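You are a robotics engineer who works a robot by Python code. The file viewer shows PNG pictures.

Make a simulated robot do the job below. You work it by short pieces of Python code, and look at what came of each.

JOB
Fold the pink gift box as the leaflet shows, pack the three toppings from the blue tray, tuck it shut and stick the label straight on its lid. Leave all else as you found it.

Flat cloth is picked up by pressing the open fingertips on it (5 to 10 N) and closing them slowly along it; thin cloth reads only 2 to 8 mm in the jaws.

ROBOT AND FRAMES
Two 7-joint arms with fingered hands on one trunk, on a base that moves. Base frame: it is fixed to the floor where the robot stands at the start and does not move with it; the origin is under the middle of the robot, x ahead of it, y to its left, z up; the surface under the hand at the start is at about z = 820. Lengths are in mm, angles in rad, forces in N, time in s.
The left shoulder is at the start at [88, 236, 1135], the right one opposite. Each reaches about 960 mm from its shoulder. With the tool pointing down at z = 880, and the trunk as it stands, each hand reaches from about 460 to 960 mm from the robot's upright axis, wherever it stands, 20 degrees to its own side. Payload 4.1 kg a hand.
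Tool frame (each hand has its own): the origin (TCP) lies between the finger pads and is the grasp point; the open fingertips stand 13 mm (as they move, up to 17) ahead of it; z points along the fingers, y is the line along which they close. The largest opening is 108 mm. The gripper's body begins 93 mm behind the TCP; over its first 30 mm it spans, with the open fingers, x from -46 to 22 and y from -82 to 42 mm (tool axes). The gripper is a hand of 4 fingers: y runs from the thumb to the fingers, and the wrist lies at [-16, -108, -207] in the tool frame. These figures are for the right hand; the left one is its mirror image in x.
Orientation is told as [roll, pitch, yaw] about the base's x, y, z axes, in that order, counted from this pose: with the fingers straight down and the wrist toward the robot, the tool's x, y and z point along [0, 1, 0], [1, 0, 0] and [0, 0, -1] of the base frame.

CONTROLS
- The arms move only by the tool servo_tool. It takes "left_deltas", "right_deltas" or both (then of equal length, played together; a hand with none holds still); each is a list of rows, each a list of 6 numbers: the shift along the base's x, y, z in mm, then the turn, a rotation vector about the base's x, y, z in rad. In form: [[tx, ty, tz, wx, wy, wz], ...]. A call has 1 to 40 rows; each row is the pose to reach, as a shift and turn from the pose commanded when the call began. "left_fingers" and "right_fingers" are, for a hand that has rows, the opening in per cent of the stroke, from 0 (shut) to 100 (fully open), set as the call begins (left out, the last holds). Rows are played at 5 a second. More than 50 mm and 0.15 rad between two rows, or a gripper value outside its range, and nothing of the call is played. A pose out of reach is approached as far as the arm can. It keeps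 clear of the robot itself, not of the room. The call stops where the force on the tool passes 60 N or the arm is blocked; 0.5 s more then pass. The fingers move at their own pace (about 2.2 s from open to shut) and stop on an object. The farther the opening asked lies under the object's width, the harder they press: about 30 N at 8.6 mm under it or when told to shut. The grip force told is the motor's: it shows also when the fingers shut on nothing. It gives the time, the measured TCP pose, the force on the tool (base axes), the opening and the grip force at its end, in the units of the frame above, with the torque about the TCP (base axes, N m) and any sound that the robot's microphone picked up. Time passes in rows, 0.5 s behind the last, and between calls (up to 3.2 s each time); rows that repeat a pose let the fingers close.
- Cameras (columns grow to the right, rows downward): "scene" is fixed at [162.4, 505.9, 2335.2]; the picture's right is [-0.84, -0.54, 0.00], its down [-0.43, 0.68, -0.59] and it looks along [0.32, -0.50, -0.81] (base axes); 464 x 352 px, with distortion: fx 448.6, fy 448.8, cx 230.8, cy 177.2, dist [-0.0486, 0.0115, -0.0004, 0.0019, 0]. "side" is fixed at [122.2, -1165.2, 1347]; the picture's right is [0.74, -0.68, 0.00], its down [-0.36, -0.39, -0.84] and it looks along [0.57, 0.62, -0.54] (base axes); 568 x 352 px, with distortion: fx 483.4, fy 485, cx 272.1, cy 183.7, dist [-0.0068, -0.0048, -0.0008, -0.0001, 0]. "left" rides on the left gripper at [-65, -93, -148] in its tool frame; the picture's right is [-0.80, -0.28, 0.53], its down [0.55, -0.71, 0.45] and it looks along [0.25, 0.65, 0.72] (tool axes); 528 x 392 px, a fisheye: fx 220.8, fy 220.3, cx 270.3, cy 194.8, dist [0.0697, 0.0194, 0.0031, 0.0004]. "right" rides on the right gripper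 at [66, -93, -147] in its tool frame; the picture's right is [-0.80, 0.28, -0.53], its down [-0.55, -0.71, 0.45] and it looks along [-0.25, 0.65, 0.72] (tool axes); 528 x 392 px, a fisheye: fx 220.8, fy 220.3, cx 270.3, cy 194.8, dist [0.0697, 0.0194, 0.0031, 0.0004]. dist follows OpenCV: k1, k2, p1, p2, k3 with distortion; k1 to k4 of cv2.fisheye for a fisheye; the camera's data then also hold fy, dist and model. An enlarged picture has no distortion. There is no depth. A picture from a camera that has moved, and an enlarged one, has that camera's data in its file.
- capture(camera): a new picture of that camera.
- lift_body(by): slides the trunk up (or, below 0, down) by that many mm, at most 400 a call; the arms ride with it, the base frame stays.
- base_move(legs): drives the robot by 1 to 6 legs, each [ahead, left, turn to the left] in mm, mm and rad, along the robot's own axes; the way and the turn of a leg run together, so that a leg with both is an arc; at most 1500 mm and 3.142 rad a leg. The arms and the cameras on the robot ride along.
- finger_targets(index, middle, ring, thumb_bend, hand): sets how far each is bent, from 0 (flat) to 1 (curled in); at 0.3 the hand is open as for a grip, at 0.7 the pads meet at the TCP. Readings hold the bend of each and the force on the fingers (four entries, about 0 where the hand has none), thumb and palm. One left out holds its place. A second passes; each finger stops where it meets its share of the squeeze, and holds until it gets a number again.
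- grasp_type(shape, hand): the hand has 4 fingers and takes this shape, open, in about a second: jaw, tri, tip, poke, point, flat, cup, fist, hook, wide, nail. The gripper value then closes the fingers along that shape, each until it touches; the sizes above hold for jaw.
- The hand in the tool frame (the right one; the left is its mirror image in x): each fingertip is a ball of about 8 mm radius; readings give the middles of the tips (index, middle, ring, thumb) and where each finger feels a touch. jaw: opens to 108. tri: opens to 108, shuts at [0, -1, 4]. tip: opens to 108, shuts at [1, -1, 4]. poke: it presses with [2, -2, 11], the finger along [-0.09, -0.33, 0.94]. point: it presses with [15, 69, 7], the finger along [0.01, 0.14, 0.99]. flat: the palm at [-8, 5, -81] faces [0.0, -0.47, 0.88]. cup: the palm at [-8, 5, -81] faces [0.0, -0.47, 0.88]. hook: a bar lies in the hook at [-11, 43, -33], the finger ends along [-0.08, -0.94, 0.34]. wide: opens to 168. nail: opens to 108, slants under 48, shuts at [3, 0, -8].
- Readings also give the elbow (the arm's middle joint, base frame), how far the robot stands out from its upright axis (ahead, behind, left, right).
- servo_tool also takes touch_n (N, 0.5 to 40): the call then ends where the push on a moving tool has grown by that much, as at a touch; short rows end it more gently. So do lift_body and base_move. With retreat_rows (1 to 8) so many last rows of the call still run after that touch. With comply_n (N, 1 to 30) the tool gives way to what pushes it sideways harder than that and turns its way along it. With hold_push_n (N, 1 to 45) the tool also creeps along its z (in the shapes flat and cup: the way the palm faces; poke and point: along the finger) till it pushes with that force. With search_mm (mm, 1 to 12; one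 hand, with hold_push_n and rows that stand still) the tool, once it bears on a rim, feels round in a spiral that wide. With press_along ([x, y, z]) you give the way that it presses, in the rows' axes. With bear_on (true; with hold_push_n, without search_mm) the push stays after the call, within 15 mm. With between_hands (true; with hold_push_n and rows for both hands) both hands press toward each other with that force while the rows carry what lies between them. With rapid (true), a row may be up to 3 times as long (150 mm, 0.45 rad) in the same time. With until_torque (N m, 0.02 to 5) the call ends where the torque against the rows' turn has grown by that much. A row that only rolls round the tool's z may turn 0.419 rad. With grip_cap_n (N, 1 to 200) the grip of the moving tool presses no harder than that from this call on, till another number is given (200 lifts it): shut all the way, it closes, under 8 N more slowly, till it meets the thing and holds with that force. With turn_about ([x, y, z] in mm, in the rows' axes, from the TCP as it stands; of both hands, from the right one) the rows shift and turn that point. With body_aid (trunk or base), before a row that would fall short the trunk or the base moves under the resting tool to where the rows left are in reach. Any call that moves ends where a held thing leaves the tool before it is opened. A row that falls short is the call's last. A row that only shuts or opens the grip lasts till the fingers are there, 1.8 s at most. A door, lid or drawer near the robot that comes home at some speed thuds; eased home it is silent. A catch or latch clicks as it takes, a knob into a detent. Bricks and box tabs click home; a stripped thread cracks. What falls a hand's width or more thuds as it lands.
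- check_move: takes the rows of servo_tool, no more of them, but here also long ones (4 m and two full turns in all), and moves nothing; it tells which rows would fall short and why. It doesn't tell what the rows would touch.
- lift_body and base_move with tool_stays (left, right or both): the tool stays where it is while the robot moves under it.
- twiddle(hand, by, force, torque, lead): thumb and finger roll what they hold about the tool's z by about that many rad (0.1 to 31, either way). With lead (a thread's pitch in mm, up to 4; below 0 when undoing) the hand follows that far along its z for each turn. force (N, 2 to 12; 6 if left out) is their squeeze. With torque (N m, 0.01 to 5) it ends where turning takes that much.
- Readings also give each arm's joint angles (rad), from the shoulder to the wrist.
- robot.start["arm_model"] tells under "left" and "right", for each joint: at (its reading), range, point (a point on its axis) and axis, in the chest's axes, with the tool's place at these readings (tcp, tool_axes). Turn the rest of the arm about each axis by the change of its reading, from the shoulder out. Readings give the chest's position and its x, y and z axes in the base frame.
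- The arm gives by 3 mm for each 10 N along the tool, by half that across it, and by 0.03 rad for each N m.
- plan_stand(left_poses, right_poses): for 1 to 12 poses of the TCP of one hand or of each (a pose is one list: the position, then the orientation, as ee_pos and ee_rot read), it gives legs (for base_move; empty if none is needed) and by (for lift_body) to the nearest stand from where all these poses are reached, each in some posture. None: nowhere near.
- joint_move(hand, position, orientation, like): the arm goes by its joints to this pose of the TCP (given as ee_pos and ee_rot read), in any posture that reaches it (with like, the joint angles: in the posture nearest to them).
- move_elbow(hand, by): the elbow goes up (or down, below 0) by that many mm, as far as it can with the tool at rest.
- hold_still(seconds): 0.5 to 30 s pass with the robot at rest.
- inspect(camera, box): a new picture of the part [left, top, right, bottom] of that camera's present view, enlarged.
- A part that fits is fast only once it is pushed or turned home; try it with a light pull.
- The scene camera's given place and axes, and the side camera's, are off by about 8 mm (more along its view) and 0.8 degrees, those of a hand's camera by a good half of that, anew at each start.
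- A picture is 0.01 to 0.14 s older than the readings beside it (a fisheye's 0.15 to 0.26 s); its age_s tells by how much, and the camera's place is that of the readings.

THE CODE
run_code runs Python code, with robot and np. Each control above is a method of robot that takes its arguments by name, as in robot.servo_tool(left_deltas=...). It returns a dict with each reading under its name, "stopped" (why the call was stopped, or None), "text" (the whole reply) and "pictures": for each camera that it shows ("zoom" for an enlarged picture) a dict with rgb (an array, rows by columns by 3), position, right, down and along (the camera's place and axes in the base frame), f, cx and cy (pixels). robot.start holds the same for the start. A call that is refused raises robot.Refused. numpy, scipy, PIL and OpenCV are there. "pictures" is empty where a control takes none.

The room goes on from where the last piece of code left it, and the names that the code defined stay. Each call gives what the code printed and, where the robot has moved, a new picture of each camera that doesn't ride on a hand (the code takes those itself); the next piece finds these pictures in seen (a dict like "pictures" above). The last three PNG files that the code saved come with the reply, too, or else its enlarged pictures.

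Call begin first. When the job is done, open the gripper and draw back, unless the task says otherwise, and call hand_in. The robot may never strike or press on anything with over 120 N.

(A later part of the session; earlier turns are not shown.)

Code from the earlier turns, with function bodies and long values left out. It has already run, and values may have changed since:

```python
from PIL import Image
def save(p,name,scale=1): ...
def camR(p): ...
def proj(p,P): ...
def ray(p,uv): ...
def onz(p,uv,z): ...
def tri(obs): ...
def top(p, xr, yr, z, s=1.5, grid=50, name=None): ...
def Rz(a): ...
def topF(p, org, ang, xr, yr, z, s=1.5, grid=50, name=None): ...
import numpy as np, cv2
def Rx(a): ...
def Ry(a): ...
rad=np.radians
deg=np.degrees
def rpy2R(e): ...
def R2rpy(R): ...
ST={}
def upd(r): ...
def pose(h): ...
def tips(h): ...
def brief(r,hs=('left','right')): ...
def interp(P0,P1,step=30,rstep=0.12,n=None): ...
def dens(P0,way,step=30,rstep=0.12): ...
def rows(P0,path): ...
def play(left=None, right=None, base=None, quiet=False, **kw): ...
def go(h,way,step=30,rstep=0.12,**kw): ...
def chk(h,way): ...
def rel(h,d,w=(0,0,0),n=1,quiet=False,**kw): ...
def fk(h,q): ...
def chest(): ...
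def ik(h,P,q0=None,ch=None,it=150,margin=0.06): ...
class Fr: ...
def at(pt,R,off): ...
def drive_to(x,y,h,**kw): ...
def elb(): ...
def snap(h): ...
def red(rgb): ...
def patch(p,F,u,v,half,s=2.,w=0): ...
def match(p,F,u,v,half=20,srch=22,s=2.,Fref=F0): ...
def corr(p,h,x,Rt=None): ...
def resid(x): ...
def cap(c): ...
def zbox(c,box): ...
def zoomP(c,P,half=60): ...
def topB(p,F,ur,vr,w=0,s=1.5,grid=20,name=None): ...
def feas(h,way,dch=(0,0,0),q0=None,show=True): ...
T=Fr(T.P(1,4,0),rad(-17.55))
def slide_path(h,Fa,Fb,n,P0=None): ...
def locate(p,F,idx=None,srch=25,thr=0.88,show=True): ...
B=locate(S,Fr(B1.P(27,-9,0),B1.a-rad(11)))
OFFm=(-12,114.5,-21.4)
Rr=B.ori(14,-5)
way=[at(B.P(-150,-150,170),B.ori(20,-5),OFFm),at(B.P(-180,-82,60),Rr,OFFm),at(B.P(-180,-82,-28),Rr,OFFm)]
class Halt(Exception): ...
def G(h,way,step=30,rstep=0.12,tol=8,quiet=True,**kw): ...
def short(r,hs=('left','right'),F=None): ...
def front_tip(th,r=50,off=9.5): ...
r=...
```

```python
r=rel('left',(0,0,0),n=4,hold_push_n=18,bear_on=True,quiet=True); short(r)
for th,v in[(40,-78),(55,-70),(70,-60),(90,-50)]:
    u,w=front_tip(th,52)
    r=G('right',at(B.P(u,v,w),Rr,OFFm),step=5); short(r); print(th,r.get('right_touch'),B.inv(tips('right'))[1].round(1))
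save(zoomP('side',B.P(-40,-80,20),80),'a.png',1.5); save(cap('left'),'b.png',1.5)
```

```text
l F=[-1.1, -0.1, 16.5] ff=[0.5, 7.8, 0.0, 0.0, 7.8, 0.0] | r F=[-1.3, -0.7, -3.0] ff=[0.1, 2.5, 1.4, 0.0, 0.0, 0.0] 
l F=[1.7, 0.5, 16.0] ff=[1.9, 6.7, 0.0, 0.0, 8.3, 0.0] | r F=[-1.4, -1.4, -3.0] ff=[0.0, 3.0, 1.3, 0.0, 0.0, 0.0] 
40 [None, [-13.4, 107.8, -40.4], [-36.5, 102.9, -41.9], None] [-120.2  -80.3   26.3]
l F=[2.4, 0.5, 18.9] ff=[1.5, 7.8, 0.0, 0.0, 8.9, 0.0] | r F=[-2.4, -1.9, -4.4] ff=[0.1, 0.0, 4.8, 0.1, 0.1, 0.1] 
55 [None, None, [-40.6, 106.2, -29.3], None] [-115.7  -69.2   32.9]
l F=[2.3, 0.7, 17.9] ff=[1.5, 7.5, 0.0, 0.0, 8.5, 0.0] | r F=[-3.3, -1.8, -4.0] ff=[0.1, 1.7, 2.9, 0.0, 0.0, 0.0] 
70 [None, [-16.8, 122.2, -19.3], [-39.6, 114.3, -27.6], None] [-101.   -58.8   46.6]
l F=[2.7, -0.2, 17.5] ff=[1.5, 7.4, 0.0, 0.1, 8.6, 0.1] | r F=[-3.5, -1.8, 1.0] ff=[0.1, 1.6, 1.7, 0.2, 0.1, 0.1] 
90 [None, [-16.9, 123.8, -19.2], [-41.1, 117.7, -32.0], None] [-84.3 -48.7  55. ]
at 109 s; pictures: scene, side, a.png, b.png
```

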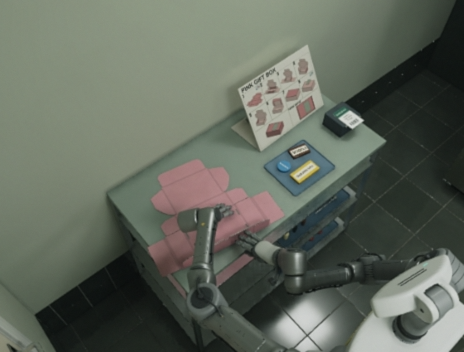

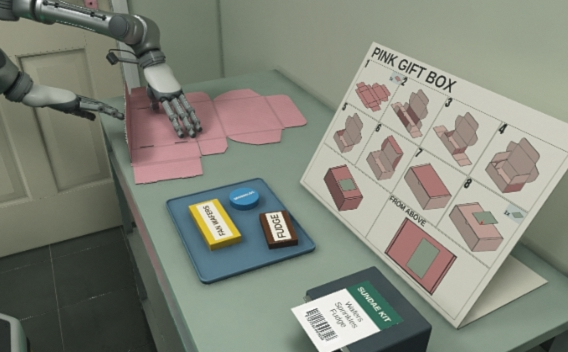

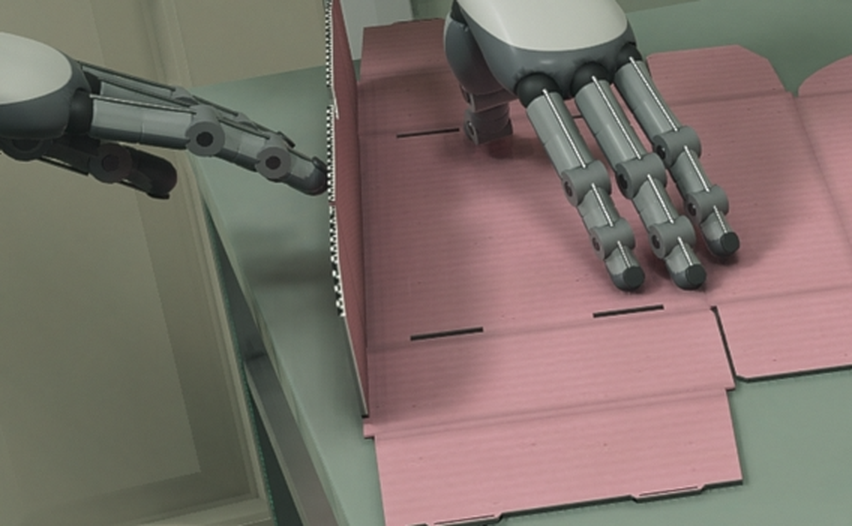

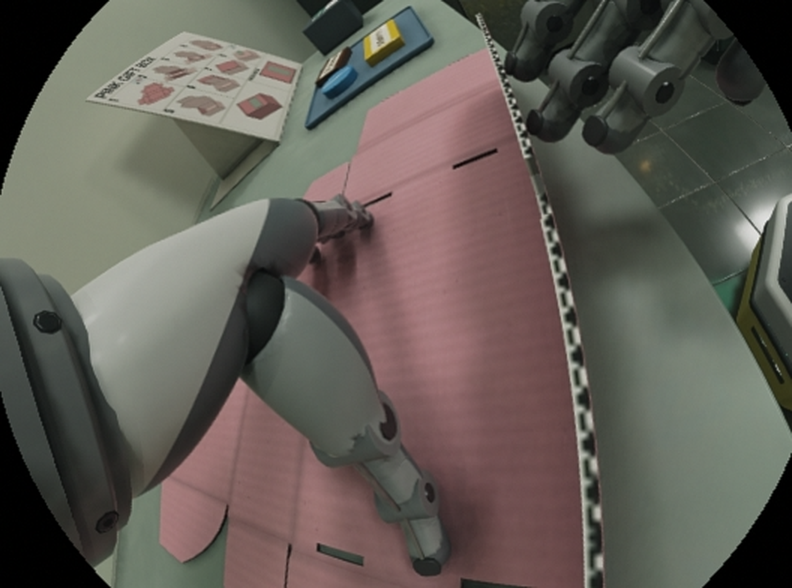

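```python
A0=dict(f=0,b=0,efl=0,efr=0,ebl=0,ebr=0,sl=0,sr=0,tl=0,tr=0,il=0,ir=0,lid=0,fl=0,fr=0,tuck=0)
def panels(A):
    A={**A0,**A}; out={}; Z=np.array([0,0,1.]); U=np.array([1.,0,0]); V=np.array([0,1.,0]); w0=0.5
    def bend(d,n,a): a=rad(a); return d*np.cos(a)+n*np.sin(a), -d*np.sin(a)+n*np.cos(a)
    def poly(o,a,b,pts): return np.array([o+a*x+b*y for x,y in pts])
    out['base']=poly(Z*w0,U,V,[(-74.5,-116.5),(74.5,-116.5),(74.5,116.5),(-74.5,116.5)])
    for su in(-1,1):
        for sv in(-1,1): out['slot%d%d'%(su,sv)]=poly(Z*1.2,U*su,V*sv,[(24.3,107.5),(54.7,107.5),(54.7,112),(24.3,112)])
    for k,s in(('f',-1),('b',1)):
        o=U*s*74.5+Z*w0; d,n=bend(U*s,Z,A[k]); H=70.5 if k=='f' else 71
        out[k]=poly(o,d,V,[(0,-113),(H,-113),(H,113),(0,113)])
        for kk,sv in(('l',1),('r',-1)):
            e,_=bend(V*sv,n,A['e'+k+kk]); out['e'+k+kk]=poly(o+V*sv*113,e,d,[(0,2),(67,2),(70,5),(70,53),(46,66),(0,69)])
        if k=='b':
            o2=o+d*71; d2,n2=bend(d,n,A['lid']); out['lid']=poly(o2,d2,V,[(0,-105),(146.5,-105),(146.5,105),(0,105)])
            for kk,sv in(('l',1),('r',-1)):
                e,_=bend(V*sv,n2,A['f'+kk]); out['f'+kk]=poly(o2+V*sv*105,d2,e,[(3,0),(5,12),(11,24),(25,38),(45,52),(65,62),(117,62),(139,0)])
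            d3,n3=bend(d2,n2,A['tuck']); out['tuck']=poly(o2+d2*146.5,d3,V,[(0,-100),(48,-100),(60,-94),(66,-80),(66,80),(60,94),(48,100),(0,100)])
    for kk,sv in(('l',1),('r',-1)):
        o=V*sv*116.5+Z*w0; d,n=bend(V*sv,Z,A['s'+kk]); out['s'+kk]=poly(o,d,U,[(0,-76),(71.5,-76),(71.5,76),(0,76)])
        o=o+d*71.5; d,n=bend(d,n,A['t'+kk]); out['t'+kk]=poly(o,d,U,[(0,-72),(6,-72),(6,72),(0,72)])
        o=o+d*6; d,n=bend(d,n,A['i'+kk]); out['i'+kk]=poly(o,d,U,[(0,-72),(70,-69),(70,-54),(73,-53),(73,-26),(70,-25),(70,25),(73,26),(73,53),(70,54),(70,69),(0,72)])
    return out
def over(p,F,A,name=None,scale=1.5,only=None,col=(0,255,255),im=None):
    if im is None: im=cv2.resize(p['rgb'],None,fx=scale,fy=scale,interpolation=cv2.INTER_CUBIC)
    ov=im.copy()
    for k,P in panels(A).items():
        if only and k not in only: continue
        Q=np.vstack([np.linspace(P[i],P[(i+1)%len(P)],8) for i in range(len(P))])
        uv=(proj(p,F.P(Q))+0.5)*scale-0.5
        if np.abs(uv).max()<1e4: cv2.polylines(ov,[np.round(uv*16).astype(np.int32)],False,col,1,cv2.LINE_AA,4)
    im=cv2.addWeighted(im,0.35,ov,0.65,0)
    if name: Image.fromarray(im).save(name)
    return im
def multi(p,F,A,key,vals,name,scale=1.5,only=None):
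    im=over(p,F,A,None,scale,only=[k for k in panels(A) if k.startswith('slot')])
    cols=[(255,0,0),(0,255,0),(0,128,255),(255,255,0),(255,255,255)]
    for v,c in zip(vals,cols): im=over(p,F,{**A,key:v},None,scale,only=only or [key],col=c,im=im)
    Image.fromarray(im).save(name)
u,w=front_tip(90,52)
r=G('right',at(B.P(u-55,-50,w-8),Rr,OFFm),step=10); short(r)
Z1=zoomP('side',B.P(-60,-120,30),50); multi(Z1,B,{},'f',[50,60,70,80,90],'a.png',only=['efr'])
upd(robot.hold_still(seconds=10))
Z2=zoomP('side',B.P(-60,-120,30),50); multi(Z2,B,{},'f',[50,60,70,80,90],'b.png',only=['efr'])
```

```text
l F=[1.1, 0.4, 17.8] ff=[1.5, 7.4, 0.0, 0.1, 8.9, 0.1] | r F=[-0.5, -0.2, 0.1] ff=[0.1, 0.0, 0.0, 0.0, 0.0, 0.1]
at 121 s; pictures: scene, side, a.png, b.png
```

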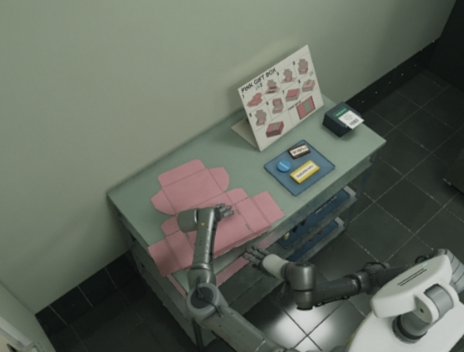

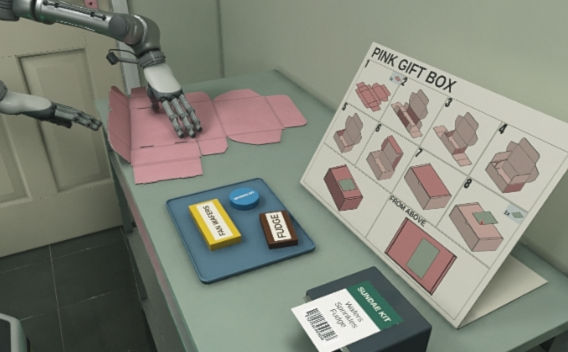

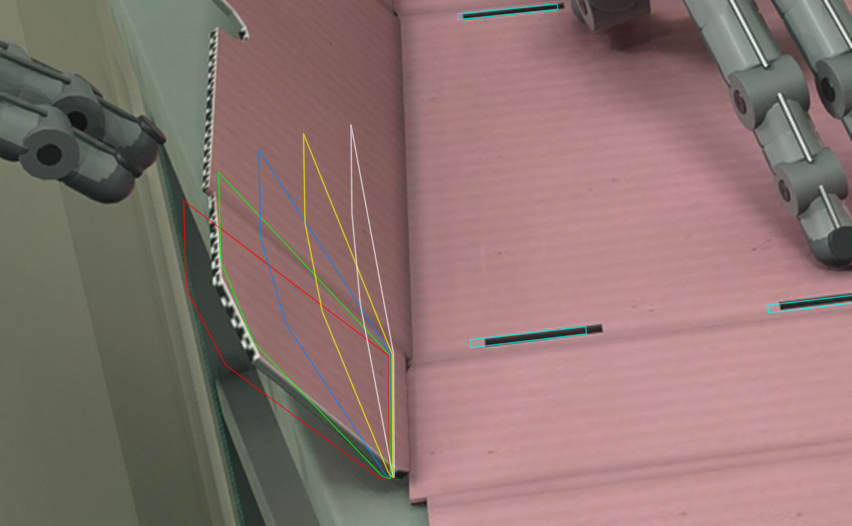

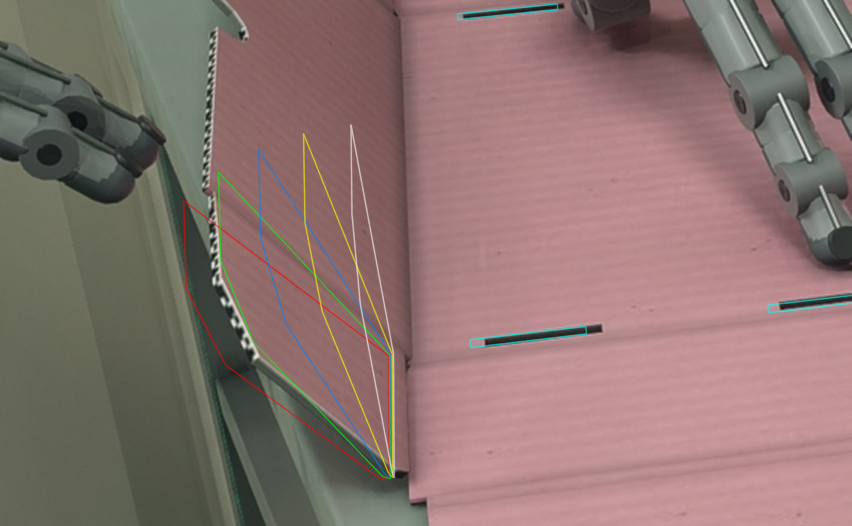

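```python
S=zbox('scene',[120,140,310,300]); B=locate(S,B,idx=[0,1,2,3,5,6,9,10,11,12,13,14,15,16,17,18,19,20,21,22],srch=12)
Rr=B.ori(8,0)
u,w=front_tip(55,50,20); G('right',at(B.P(u-8,-20,w+5),Rr,OFFm),step=15)
for th in[60,75,90,105,115,122]:
    u,w=front_tip(th,52,10.5)
    r=G('right',at(B.P(u,-20,w),Rr,OFFm),step=5); short(r); print(th,r.get('right_touch'),B.inv(tips('right'))[1].round(1))
Z1=zoomP('side',B.P(-60,-120,30),60); multi(Z1,B,{},'f',[100,110,120,130,140],'a.png',only=['efr'])
pth=[at(B.P(front_tip(t,52,10.5)[0],-20,front_tip(t,52,10.5)[1]),Rr,OFFm) for t in(110,95,80)]+[at(B.P(-130,-20,55),Rr,OFFm)]
r=G('right',pth,step=8); short(r)
Z1=zoomP('side',B.P(-60,-120,30),60); multi(Z1,B,{},'f',[70,80,90,100,110],'b.png',only=['efr'])
```

```text
n 16 med res 0.65 T: [ 126.6 -237.     0. ] ang -10.83
l F=[0.8, -0.4, 17.9] ff=[1.6, 7.1, 0.1, 0.0, 9.1, 0.1] | r F=[-0.8, -0.2, -0.3] ff=[0.1, 0.8, 0.0, 0.1, 0.0, 0.1] 
60 [None, [-13.8, 118.5, -26.2], None, None] [-109.6  -20.3   36.9]
l F=[1.5, 0.9, 16.6] ff=[1.6, 7.2, 0.0, 0.0, 8.9, 0.0] | r F=[-2.9, 0.7, -1.3] ff=[0.1, 2.3, 0.1, 0.0, 0.0, 0.0] 
75 [None, [-16.0, 119.9, -16.0], None, None] [-101.5  -19.2   41.5]
l F=[2.7, -0.5, 18.1] ff=[1.5, 7.1, 0.0, 0.0, 8.7, 0.0] | r F=[-3.5, -0.3, -2.6] ff=[0.0, 4.1, 0.1, 0.0, 0.0, 0.0] 
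90 [None, [-15.5, 123.5, -22.4], None, None] [-84.2 -17.4  55.9]
l F=[3.2, -0.4, 17.4] ff=[1.6, 7.1, 0.0, 0.0, 8.7, 0.1] | r F=[-3.8, 0.8, 0.3] ff=[0.0, 3.7, 0.0, 0.0, 0.0, 0.0] 
105 [None, [-15.4, 123.7, -21.0], None, None] [-71.  -18.1  57.4]
l F=[1.5, -0.7, 17.2] ff=[1.7, 7.2, 0.0, 0.0, 8.5, 0.0] | r F=[-3.7, 1.2, 0.9] ff=[0.0, 4.0, 0.1, 0.0, 0.0, 0.0] 
115 [None, [-16.6, 123.7, -21.0], None, None] [-61.8 -18.6  55.1]
l F=[2.9, -0.6, 17.7] ff=[1.7, 6.8, 0.0, 0.0, 8.9, 0.0] | r F=[-3.2, 0.9, 2.1] ff=[0.0, 4.3, 0.0, 0.0, 0.1, 0.1] 
122 [None, [-15.8, 124.5, -21.6], None, None] [-56.  -18.9  50.2]
l F=[1.4, -0.1, 17.4] ff=[1.7, 7.0, 0.1, 0.0, 8.9, 0.0] | r F=[0.8, -0.4, 0.0] ff=[0.2, 0.0, 0.0, 0.1, 0.0, 0.0]
at 132 s; pictures: scene, side, a.png, b.png
```

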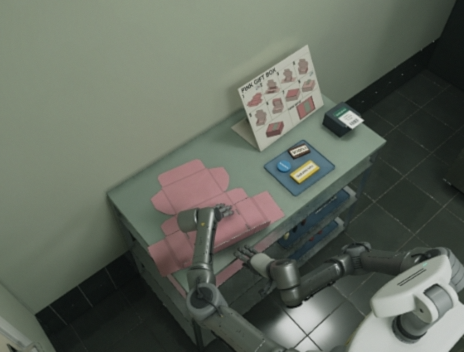

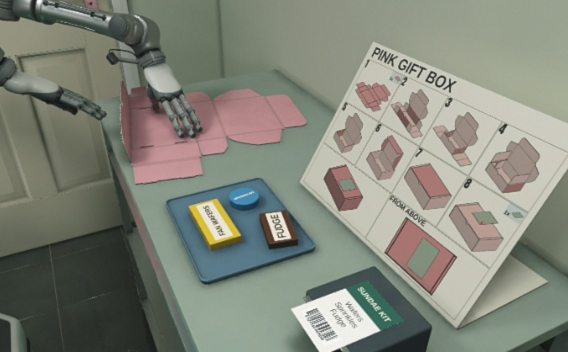

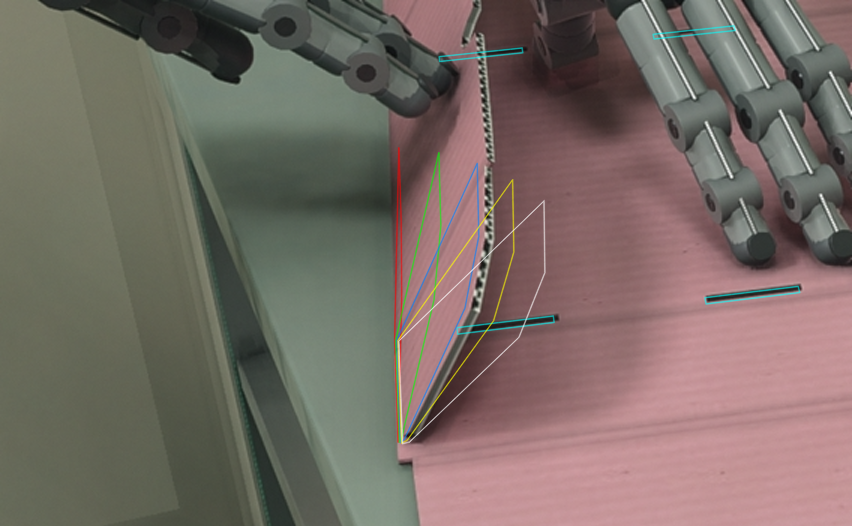

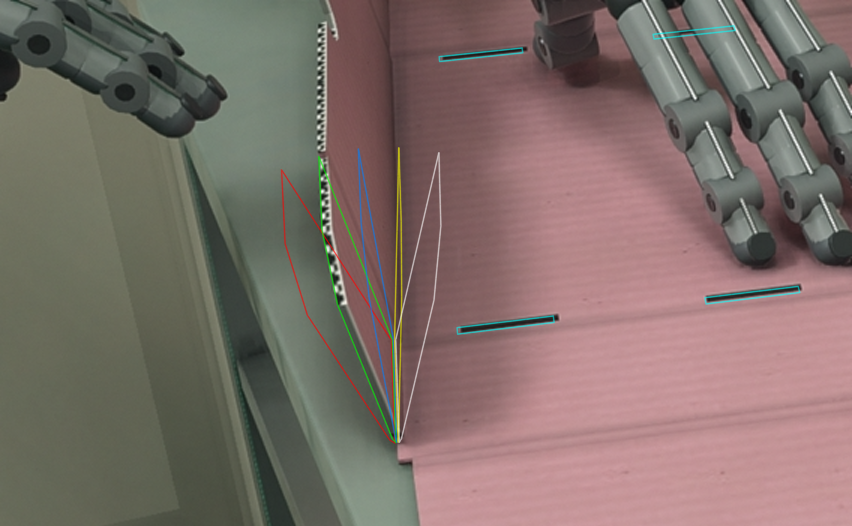

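```python
def press(h,n=15,depth=25):
    r=rel(h,(0,0,-depth),n=int(depth/2),touch_n=3,quiet=True)
    r=rel(h,(0,0,0),n=6,hold_push_n=n,bear_on=True,quiet=True); short(r); return r
rel('left',(0,0,16),n=2,quiet=True)
Rl=B.ori(-66,2)
feas('left',[(B.P(30,10,4),Rl)])
G('left',(B.P(30,10,4),Rl),step=10); press('left',18); print(B.inv(tips('left')).round(1))
def ftp(t,r=52,off=10.5,v=-10): u,w=front_tip(t,r,off); return at(B.P(u,v,w),Rr,OFFm)
Rr=B.ori(8,5)
G('right',[ftp(80,52,22)],step=15)
r=G('right',[ftp(t) for t in(85,95,105,115,125,130,134)],step=5); short(r); print(r.get('right_touch'),B.inv(tips('right'))[1].round(1))
Z1=zoomP('side',B.P(-60,-120,30),60); multi(Z1,B,{},'f',[120,130,140],'a.png',only=['efr'])
r=G('right',[ftp(t) for t in(125,110,95,80)]+[at(B.P(-130,-10,60),Rr,OFFm)],step=8); short(r)
Z1=zoomP('side',B.P(-60,-120,30),60); multi(Z1,B,{},'f',[80,85,90,95],'b.png',only=['efr'])
```

```text
l [158.0, -233.0, 4.0] err 0 elbow [-158.0, -4.0, 296.0] wrist [151.0, -131.0, 215.0] q [1.24, 0.3, -1.11, 0.76, 1.7, -0.99, -0.84]
l F=[-5.5, 1.6, 16.9] ff=[0.0, 8.9, 0.1, 0.0, 8.4, 0.0] | r F=[1.2, 0.5, 0.1] ff=[0.0, 0.0, 0.0, 0.0, 0.0, 0.0] 
[[ 61.2 -87.8  10.8]
 [ 88.  -90.6   8. ]
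 [103.8 -70.7  11.4]
 [  4.5  96.6   9.5]]
l F=[-1.9, 2.5, 17.5] ff=[0.0, 8.7, 0.1, 0.1, 8.6, 0.0] | r F=[-4.7, 0.2, 2.6] ff=[0.0, 5.9, 0.0, 0.0, 0.0, 0.0] 
[None, [-17.0, 124.4, -21.0], None, None] [-43.1  -9.3  48.8]
l F=[-1.7, 2.5, 17.8] ff=[0.1, 8.9, 0.0, 0.0, 8.9, 0.0] | r F=[-0.2, -0.5, 0.0] ff=[0.0, 0.1, 0.1, 0.1, 0.0, 0.1]
at 144 s; pictures: scene, side, a.png, b.png
```

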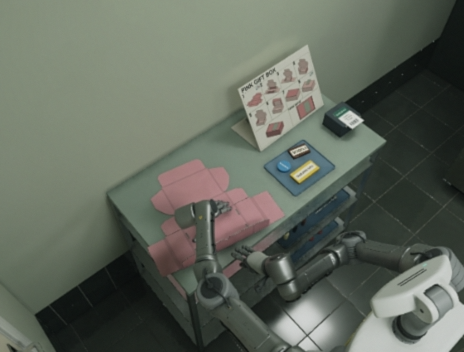

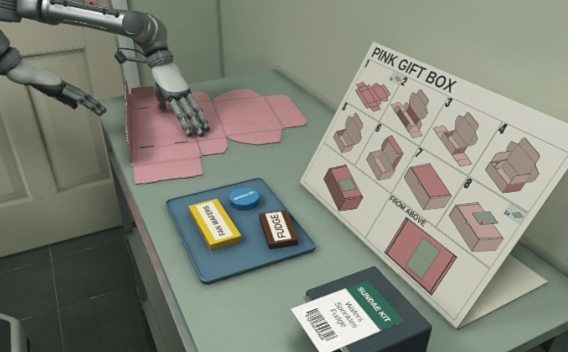

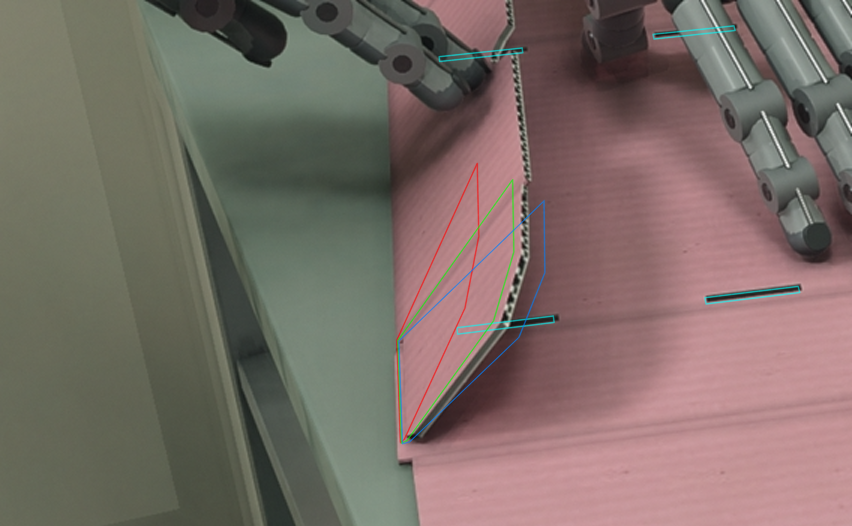

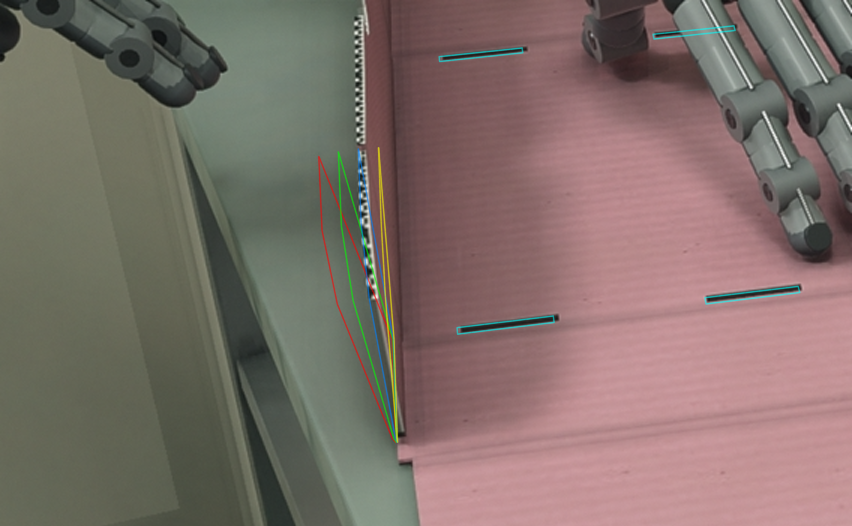

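```python
A={'f':91}
way=[at(T.P(-40,-330,90),T.ori(5,-10),OFFm),at(T.P(-40,-560,130),T.ori(10,-25),OFFm)]
feas('right',way); G('right',way)
rel('left',(0,0,90),n=4,quiet=True)
r=upd(robot.grasp_type(shape='jaw',hand='left'))
B2=Fr(T.P(90,-170,0),T.a-rad(90))
Rl=B.ori(0,0)
way=[(B.P(-30,20,140),B.ori(-30)),(B.P(-74.5,25,125),Rl)]
q,_=feas('left',way+[(B.P(-74.5,25,42),Rl),(B2.P(-74.5,25,42),B2.ori(0))])
G('left',way,left_fingers=40); print(ST['left_fingertips'],ST['left_grip_width'])
```

```text
r [-150.0, -328.0, 49.0] err 0 elbow [-344.0, -672.0, 128.0] wrist [-290.0, -356.0, 234.0] q [0.52, 0.64, -1.23, 2.39, -0.11, -1.7, 1.35]
  r [-135.0, -565.0, 62.0] err 0 elbow [-524.0, -856.0, 304.0] wrist [-315.0, -613.0, 204.0] q [0.02, 1.38, -0.84, 2.3, -0.48, -0.73, 1.68]
  l [101.0, -212.0, 140.0] err 0 elbow [-183.0, 141.0, 345.0] wrist [30.0, -129.0, 347.0] q [1.23, 0.71, -1.21, 1.67, 1.06, -0.96, 0.57]
  l [58.0, -198.0, 125.0] err 0 elbow [-194.0, 145.0, 312.0] wrist [-45.0, -162.0, 332.0] q [1.14, 0.7, -1.22, 1.87, 0.68, -1.32, 1.27]
  l [58.0, -198.0, 42.0] err 0 elbow [-207.0, 137.0, 266.0] wrist [-45.0, -162.0, 249.0] q [1.03, 0.64, -1.29, 1.77, 0.54, -1.21, 1.29]
  l [115.0, -96.0, 42.0] err 1 elbow [-180.0, 128.0, 338.0] wrist [131.0, 13.0, 249.0] q [1.23, 0.67, -1.22, 1.07, 2.02, -1.09, -1.14]
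[[-9.8, 29.4, 4.7], [9.7, 28.6, 4.2], [27.0, 29.8, 0.0], [1.7, -30.1, 3.0]] 43.8
at 153 s; pictures: scene, side
```

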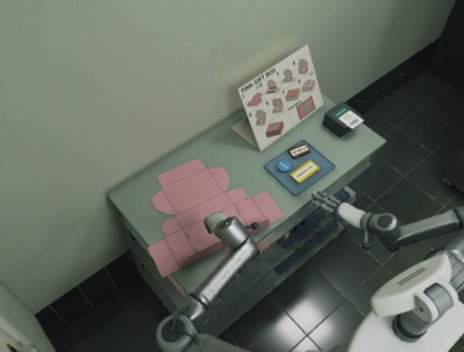

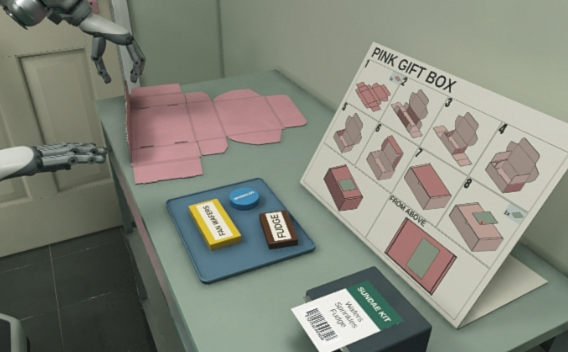

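```python
r=G('left',(B.P(-74.5,25,40),Rl),step=12,touch_n=3); short(r)
r=rel('left',(0,0,0),n=6,left_fingers=0,grip_cap_n=14); print(r['left_fingertips'],r['left_grasp_force'])
save(cap('left'),'a.png',1.5); save(zoomP('side',B.P(-60,20,40),50),'b.png',1.5)
```

```text
l F=[-0.6, 0.0, -0.2] ff=[0.0, 0.0, 0.0, 0.0, 0.0, 0.0] | r F=[0.2, 0.8, 0.0] ff=[0.0, 0.0, 0.0, 0.0, 0.1, 0.0] 
t=159.9 stop=None
 l p=[604.5, -120.8, 860.2] rpy=[-0.1, 0.5, -28.0] F=[0.6, 0.2, 0.2] M=[-0.02, -0.02, 0.0] w=0.0 ff=[9.5, 3.0, 2.5, 0.1, 14.8, 0.0]
 r p=[305.1, -413.3, 880.7] rpy=[0.3, -24.8, -7.7] F=[-0.5, -0.4, 0.3] M=[-0.01, -0.03, -0.01] w=0.2 ff=[0.1, 0.0, 0.0, 0.0, 0.0, 0.1]
  left_mean force: [0.01, 0.24, 0.06]
  left_touch: [[-9.8, -1.9, 5.2], [9.8, -1.9, 5.0], [28.2, -3.1, 0.7], [-0.6, -5.2, 3.2]]
  right_mean force: [0.03, -0.07, -0.02]
  left joints allow a turn about the tool's z of: [2.443, -2.094]
  stops so far: 1
[[-10.0, 3.1, 4.5], [9.6, 3.6, 4.9], [28.0, 3.0, -0.3], [-0.8, -11.2, 4.0]] 14.4
at 160 s; pictures: scene, side, a.png, b.png
```

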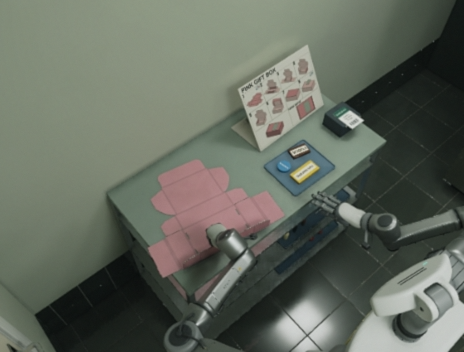

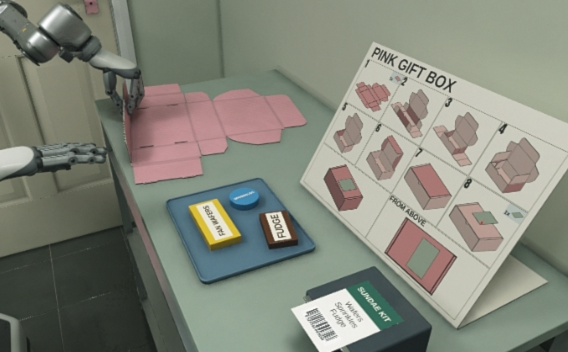

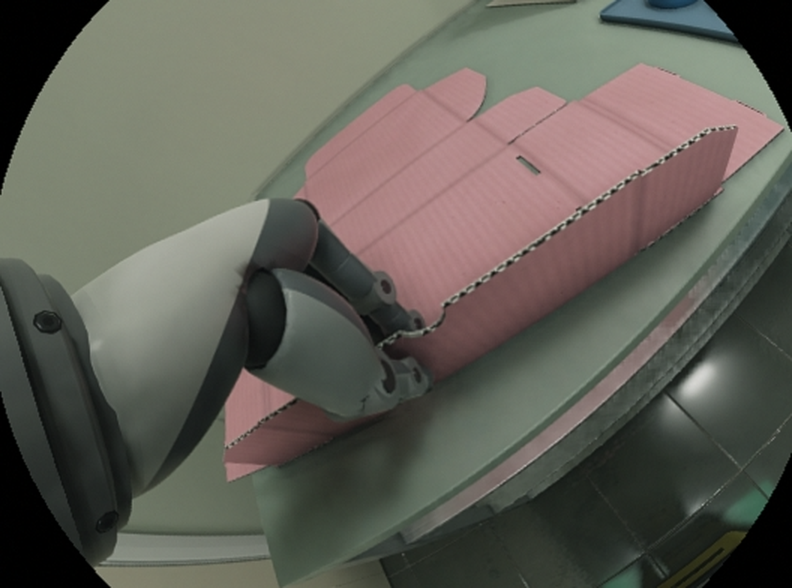

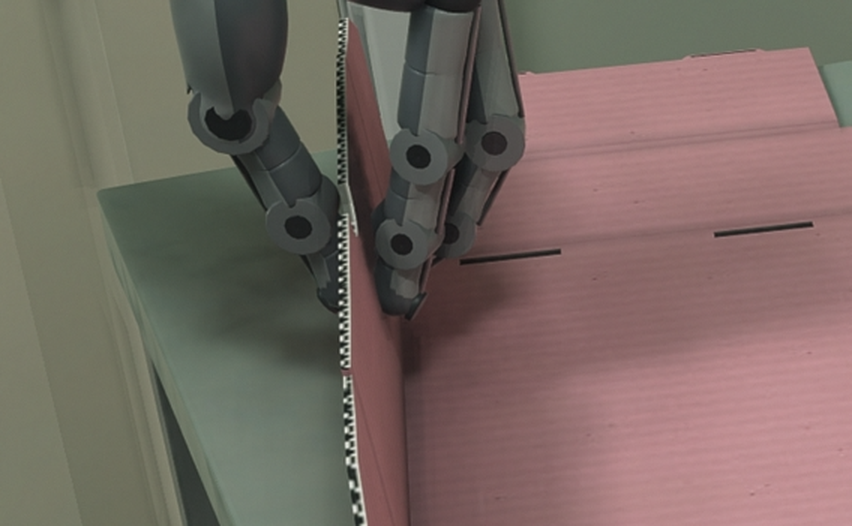

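```python
Bm=Fr(T.P(110,-172,0),T.a-rad(50))
r=play(left=slide_path('left',B,Bm,20),quiet=True); short(r)
S=zbox('scene',[110,130,330,300]); over(S,Bm,A,'a.png',2)
```

```text
l F=[0.1, -0.6, 0.7] ff=[10.6, 2.3, 1.0, 0.0, 13.9, 0.0] | r F=[-0.4, -0.5, -0.1] ff=[0.0, 0.1, 0.0, 0.0, 0.0, 0.0]
at 164 s; pictures: scene, side, a.png
```

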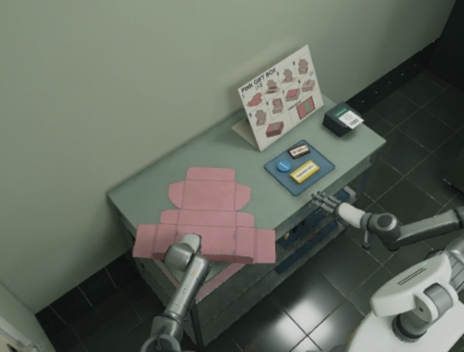

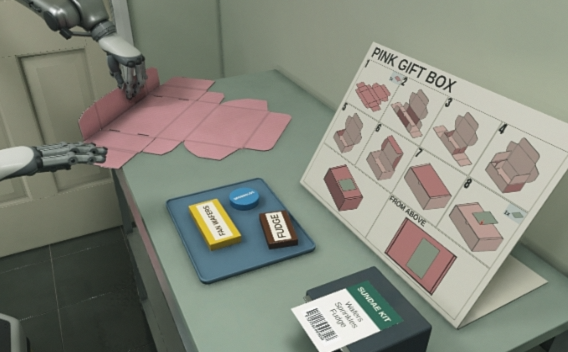

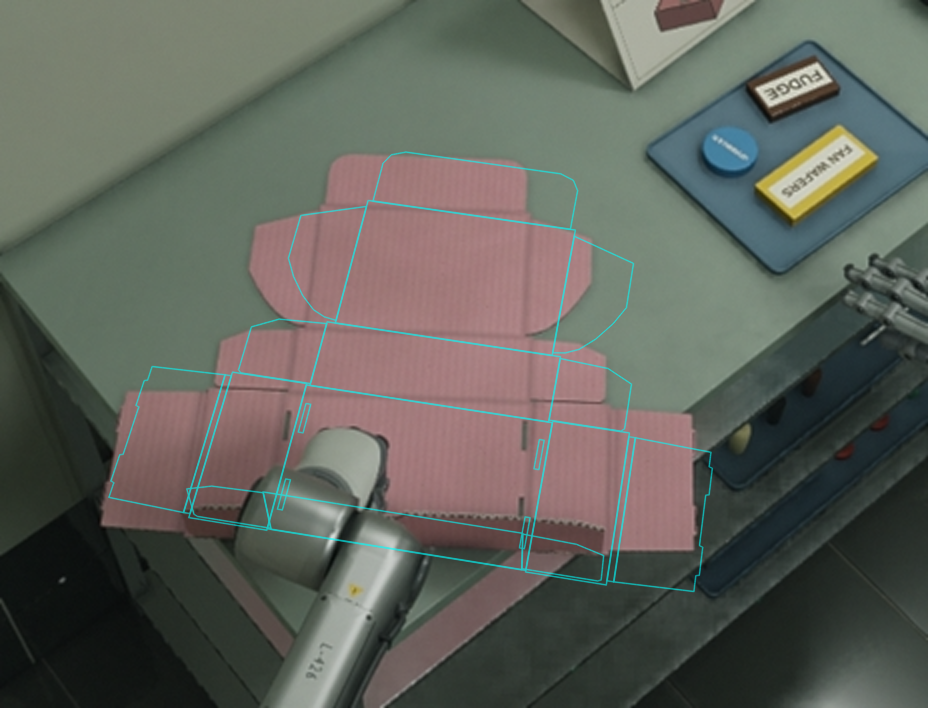

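```python
Bc=Fr(T.P(84,-172,0),T.a-rad(96))
pth=slide_path('left',Bm,Bc,22); feas('left',[pth[10],pth[-1]])
r=play(left=pth,quiet=True); brief(r)
S=zbox('scene',[130,140,330,300]); IDX=[0,1,2,3,5,6,9,10,11,12,13,14,15,16,17,18,19,20,21,22]
B=locate(S,Fr(Bc.P(0,10,0),Bc.a+rad(7.5)),idx=IDX,srch=25); over(S,B,A,'a.png',2)
```

```text
l [99.0, -95.0, 41.0] err 0 elbow [-201.0, 181.0, 347.0] wrist [83.0, 14.0, 247.0] q [1.2, 0.82, -1.32, 1.4, 1.83, -0.79, -0.64]
  l [116.0, -102.0, 41.0] err 0 elbow [-172.0, 111.0, 332.0] wrist [144.0, 5.0, 247.0] q [1.23, 0.62, -1.19, 0.98, 2.02, -1.19, -1.24]
t=169.3 stop=None
 l p=[688.2, -48.0, 860.7] rpy=[-0.2, 0.0, -113.3] F=[0.8, 0.3, -0.3] M=[-0.06, 0.02, 0.04] w=0.0 ff=[14.3, 0.1, 0.0, 0.0, 13.4, 0.0]
 r p=[305.2, -413.3, 880.6] rpy=[0.3, -24.8, -7.7] F=[-0.8, 0.2, 0.2] M=[0.0, 0.03, -0.03] w=0.2 ff=[0.1, 0.0, 0.0, 0.0, 0.1, 0.0]
  left_touch: [[-2.5, 1.2, 4.3], None, None, [2.3, -5.2, 3.0]]
  left joints allow a turn about the tool's z of: [0.349, -0.698]
  stops so far: 1
n 1 med res 0.0 T: [  96.5 -168.8    0. ] ang -88.81
at 169 s; pictures: scene, side, a.png
```

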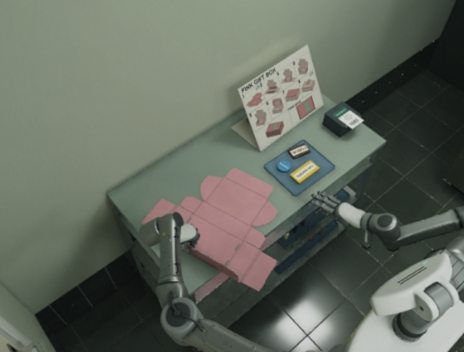

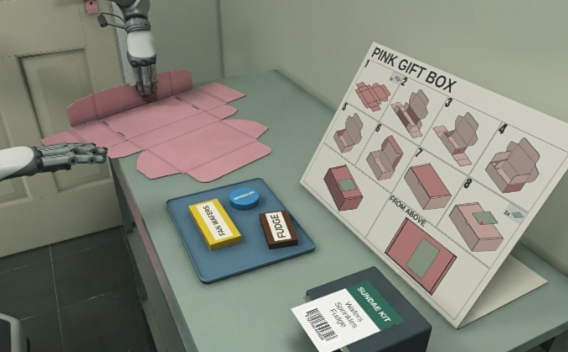

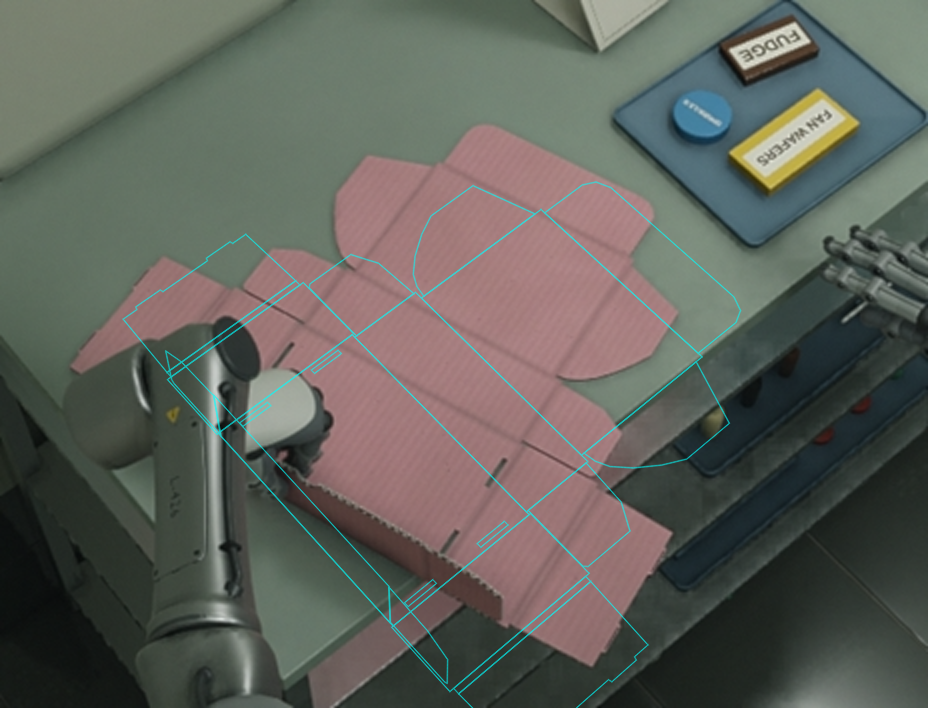

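```python
def fitF(p,pairs,scale=1,w=1.2):
    Aq=np.array([a for a,b in pairs],float); Q=onz(p,[(np.array(b)+0.5)/scale-0.5 for a,b in pairs],820+w)[:,:2]
    ca,cq=Aq.mean(0),Q.mean(0); H=(Aq-ca).T@(Q-cq); a=np.arctan2(H[0,1]-H[1,0],H[0,0]+H[1,1])
    o=cq-Rz(a)[:2,:2]@ca; F=Fr(o,a); print('res',np.abs(Aq@Rz(a)[:2,:2].T+o-Q).max().round(1),'T',T.inv(F.o).round(1),round(deg(a-T.a),1)); return F
B=fitF(S,[((-39.5,-109.7),(449,541)),((39.5,-109.7),(497,472)),((39.5,109.7),(285,353))],2)
B=locate(S,B,idx=IDX,srch=12)
print(B.inv(tips('left')).round(1))
```

```text
res 2.0 T [ 121.  -180.5    0. ] -71.8
n 15 med res 0.69 T: [ 119.1 -176.3    0. ] ang -71.73
[[-66.3  18.3  35.5]
 [-65.3  30.   37.2]
 [-60.6  46.7  41.9]
 [-79.7  24.4  37.1]]
at 169 s; pictures: none, as the robot has not moved
```

```python
OFFi=(12.4,104.9,-26.2)
piv=B.P(-74,22,0)
def about(F,piv,da): return Fr(piv+Rz(da)@(F.o-piv),F.a+da)
Be=about(B,piv,T.a-rad(90)-B.a); print(T.inv(Be.o))
def pushP(F,du=0,w=-14): return at(F.P(70.5+8+du,-218,w),F.ori(90+8,0),OFFi)
way=[pushP(B,25,60),pushP(B,25),pushP(B),pushP(about(B,piv,rad(-9))),pushP(Be)]
feas('right',way); chk('right',way)
```

```text
[  94.79481926 -173.15685712    0.        ]
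  r [-144.0, -400.0, 34.0] err 0 elbow [-342.0, -784.0, 260.0] wrist [-234.0, -463.0, 241.0] q [0.67, 1.06, -1.28, 2.41, 0.3, -1.16, 1.18]
  r [-144.0, -400.0, -40.0] err 0 elbow [-362.0, -772.0, 218.0] wrist [-234.0, -463.0, 167.0] q [0.56, 0.98, -1.33, 2.24, 0.15, -1.05, 1.17]
  r [-152.0, -377.0, -40.0] err 0 elbow [-354.0, -757.0, 203.0] wrist [-242.0, -439.0, 167.0] q [0.56, 0.92, -1.34, 2.25, 0.13, -1.11, 1.18]
  r [-192.0, -331.0, -40.0] err 0 elbow [-358.0, -709.0, 148.0] wrist [-291.0, -379.0, 167.0] q [0.5, 0.75, -1.38, 2.29, -0.01, -1.41, 1.32]
  r [-225.0, -279.0, -40.0] err 0 elbow [-363.0, -638.0, 98.0] wrist [-330.0, -310.0, 167.0] q [0.46, 0.52, -1.43, 2.26, -0.13, -1.69, 1.44]
right check: every row is in reach
right fingertips at the last pose, as now bent (base frame): [[413.0, -115.0, 808.0], [419.0, -142.0, 802.0], [406.0, -163.0, 807.0], [363.0, -106.0, 811.0]]
at 169 s; pictures: scene, side
```

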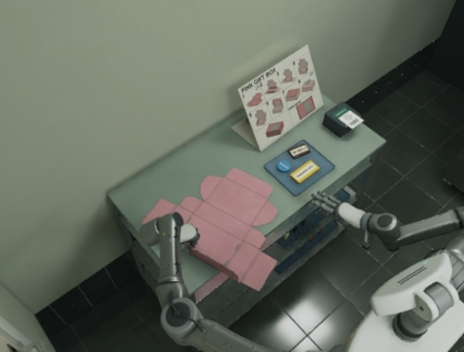

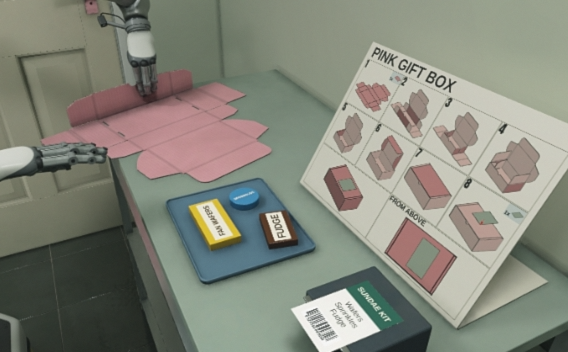

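```python
r=G('right',way[:2],step=25); short(r)
r=G('right',way[2:],step=6); short(r)
r=G('right',[pushP(Be,30)],step=10)
S=zbox('scene',[130,140,330,300]); B=locate(S,Be,idx=IDX,srch=25); over(S,B,A,'a.png',2)
```

```text
l F=[0.3, 0.6, 0.6] ff=[14.1, 0.0, 0.1, 0.0, 13.9, 0.0] | r F=[0.5, -0.1, 0.0] ff=[0.1, 0.0, 0.0, 0.1, 0.1, 0.1] 
l F=[-0.1, -0.1, -0.6] ff=[7.4, 3.3, 2.4, 0.0, 13.4, 0.0] | r F=[0.5, 0.1, 0.4] ff=[0.1, 0.0, 0.0, 0.0, 0.0, 0.1] 
n 15 med res 0.42 T: [  92.6 -170.6    0. ] ang -89.76
at 179 s; pictures: scene, side, a.png
```

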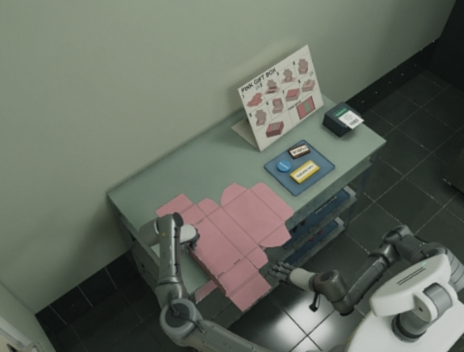

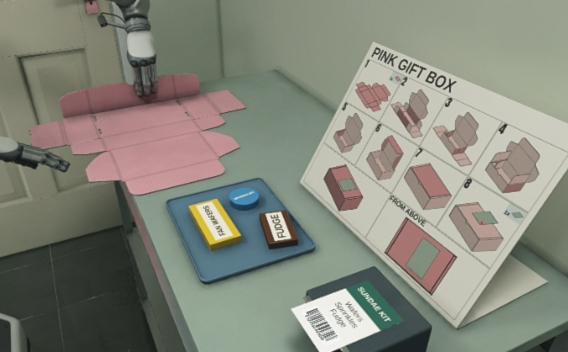

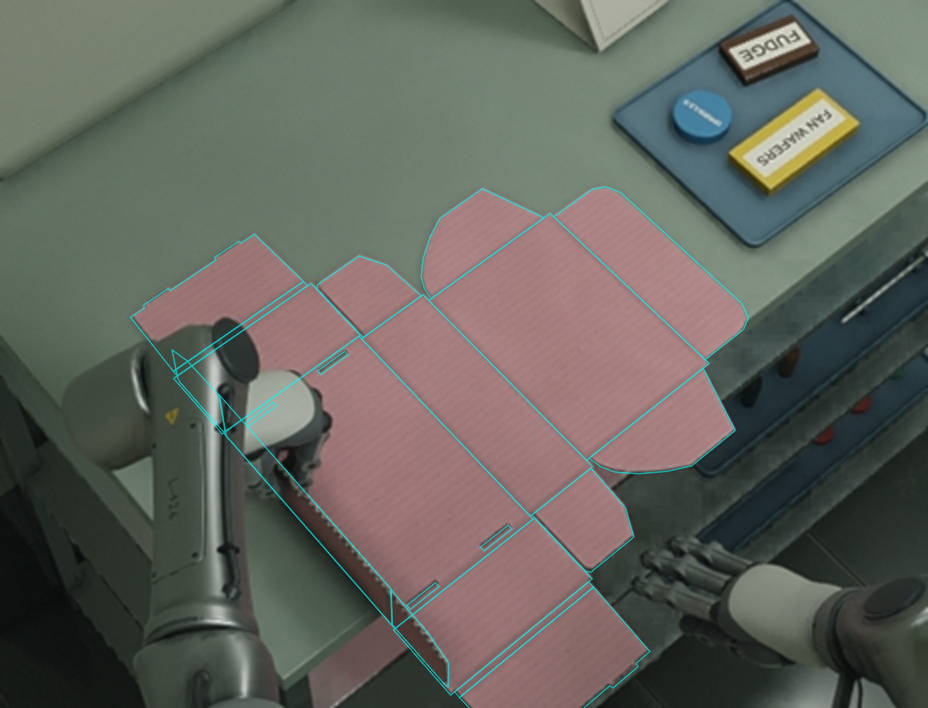

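```python
rel('left',(0,0,0),n=4,left_fingers=40,quiet=True)
rel('left',(0,0,90),n=5,quiet=True)
def wideflat(h):
    upd(robot.grasp_type(shape='wide',hand=h)); r=upd(robot.finger_targets(index=0.04,middle=0.02,ring=0.02,hand=h)); upd(robot.hold_still(seconds=1)); print(ST[h+'_fingertips'])
wideflat('left')
S=zbox('scene',[130,140,330,300]); B=locate(S,B,idx=IDX,srch=15)
Rl=B.ori(65,2)
way=[(B.P(-10,8,100),Rl),(B.P(-10,8,8),Rl)]; feas('left',way)
G('left',way,step=20); print(B.inv(tips('left')).round(1)); press('left',18); print(B.inv(tips('left')).round(1))
Rr=B.ori(95,-33)
way=[at(B.P(150,-225,-30),B.ori(95,-15),OFFi),at(B.P(152,-200,-30),Rr,OFFi),at(B.P(152,-120,-24),Rr,OFFi)]
feas('right',way); chk('right',way)
```

```text
[[-11.8, 97.7, -18.6], [11.3, 94.0, -7.7], [33.7, 95.9, -18.2], [9.9, -90.0, -16.0]]
n 13 med res 0.49 T: [  92.6 -170.5    0. ] ang -89.76
  l [101.0, -160.0, 100.0] err 0 elbow [-188.0, 166.0, 368.0] wrist [16.0, -103.0, 311.0] q [1.28, 0.8, -1.45, 1.72, 0.91, -0.91, 0.99]
  l [101.0, -160.0, 8.0] err 0 elbow [-194.0, 151.0, 310.0] wrist [16.0, -103.0, 219.0] q [1.15, 0.71, -1.49, 1.58, 0.76, -0.81, 1.02]
[[ 43.7  93.4  25. ]
 [ 27.4 115.4  21. ]
 [  2.  117.5  26.6]
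 [-57.7 -68.5  26.7]]
l F=[-1.2, -1.6, 18.4] ff=[3.6, 5.9, 0.0, 0.1, 9.4, 0.1] | r F=[0.3, -0.4, 0.0] ff=[0.1, 0.0, 0.1, 0.1, 0.1, 0.0] 
[[ 42.7  94.7   9.1]
 [ 27.4 117.8   7.9]
 [  1.8 118.3  11.4]
 [-57.4 -67.7   9.1]]
  r [-225.0, -342.0, -82.0] err 0 elbow [-433.0, -703.0, 106.0] wrist [-381.0, -373.0, 90.0] q [0.3, 0.7, -1.5, 2.15, -0.58, -1.42, 1.6]
  r [-179.0, -342.0, -109.0] err 0 elbow [-438.0, -692.0, 96.0] wrist [-380.0, -377.0, 6.0] q [0.28, 0.67, -1.5, 1.84, -0.96, -1.28, 1.87]
  r [-99.0, -342.0, -103.0] err 0 elbow [-393.0, -682.0, 108.0] wrist [-300.0, -377.0, 12.0] q [0.4, 0.65, -1.44, 1.75, -0.84, -1.18, 1.88]
right check: every row is in reach
right fingertips at the last pose, as now bent (base frame): [[484.0, -215.0, 795.0], [491.0, -242.0, 796.0], [475.0, -262.0, 795.0], [442.0, -204.0, 771.0]]
at 194 s; pictures: scene, side, 219_zoom.png
```

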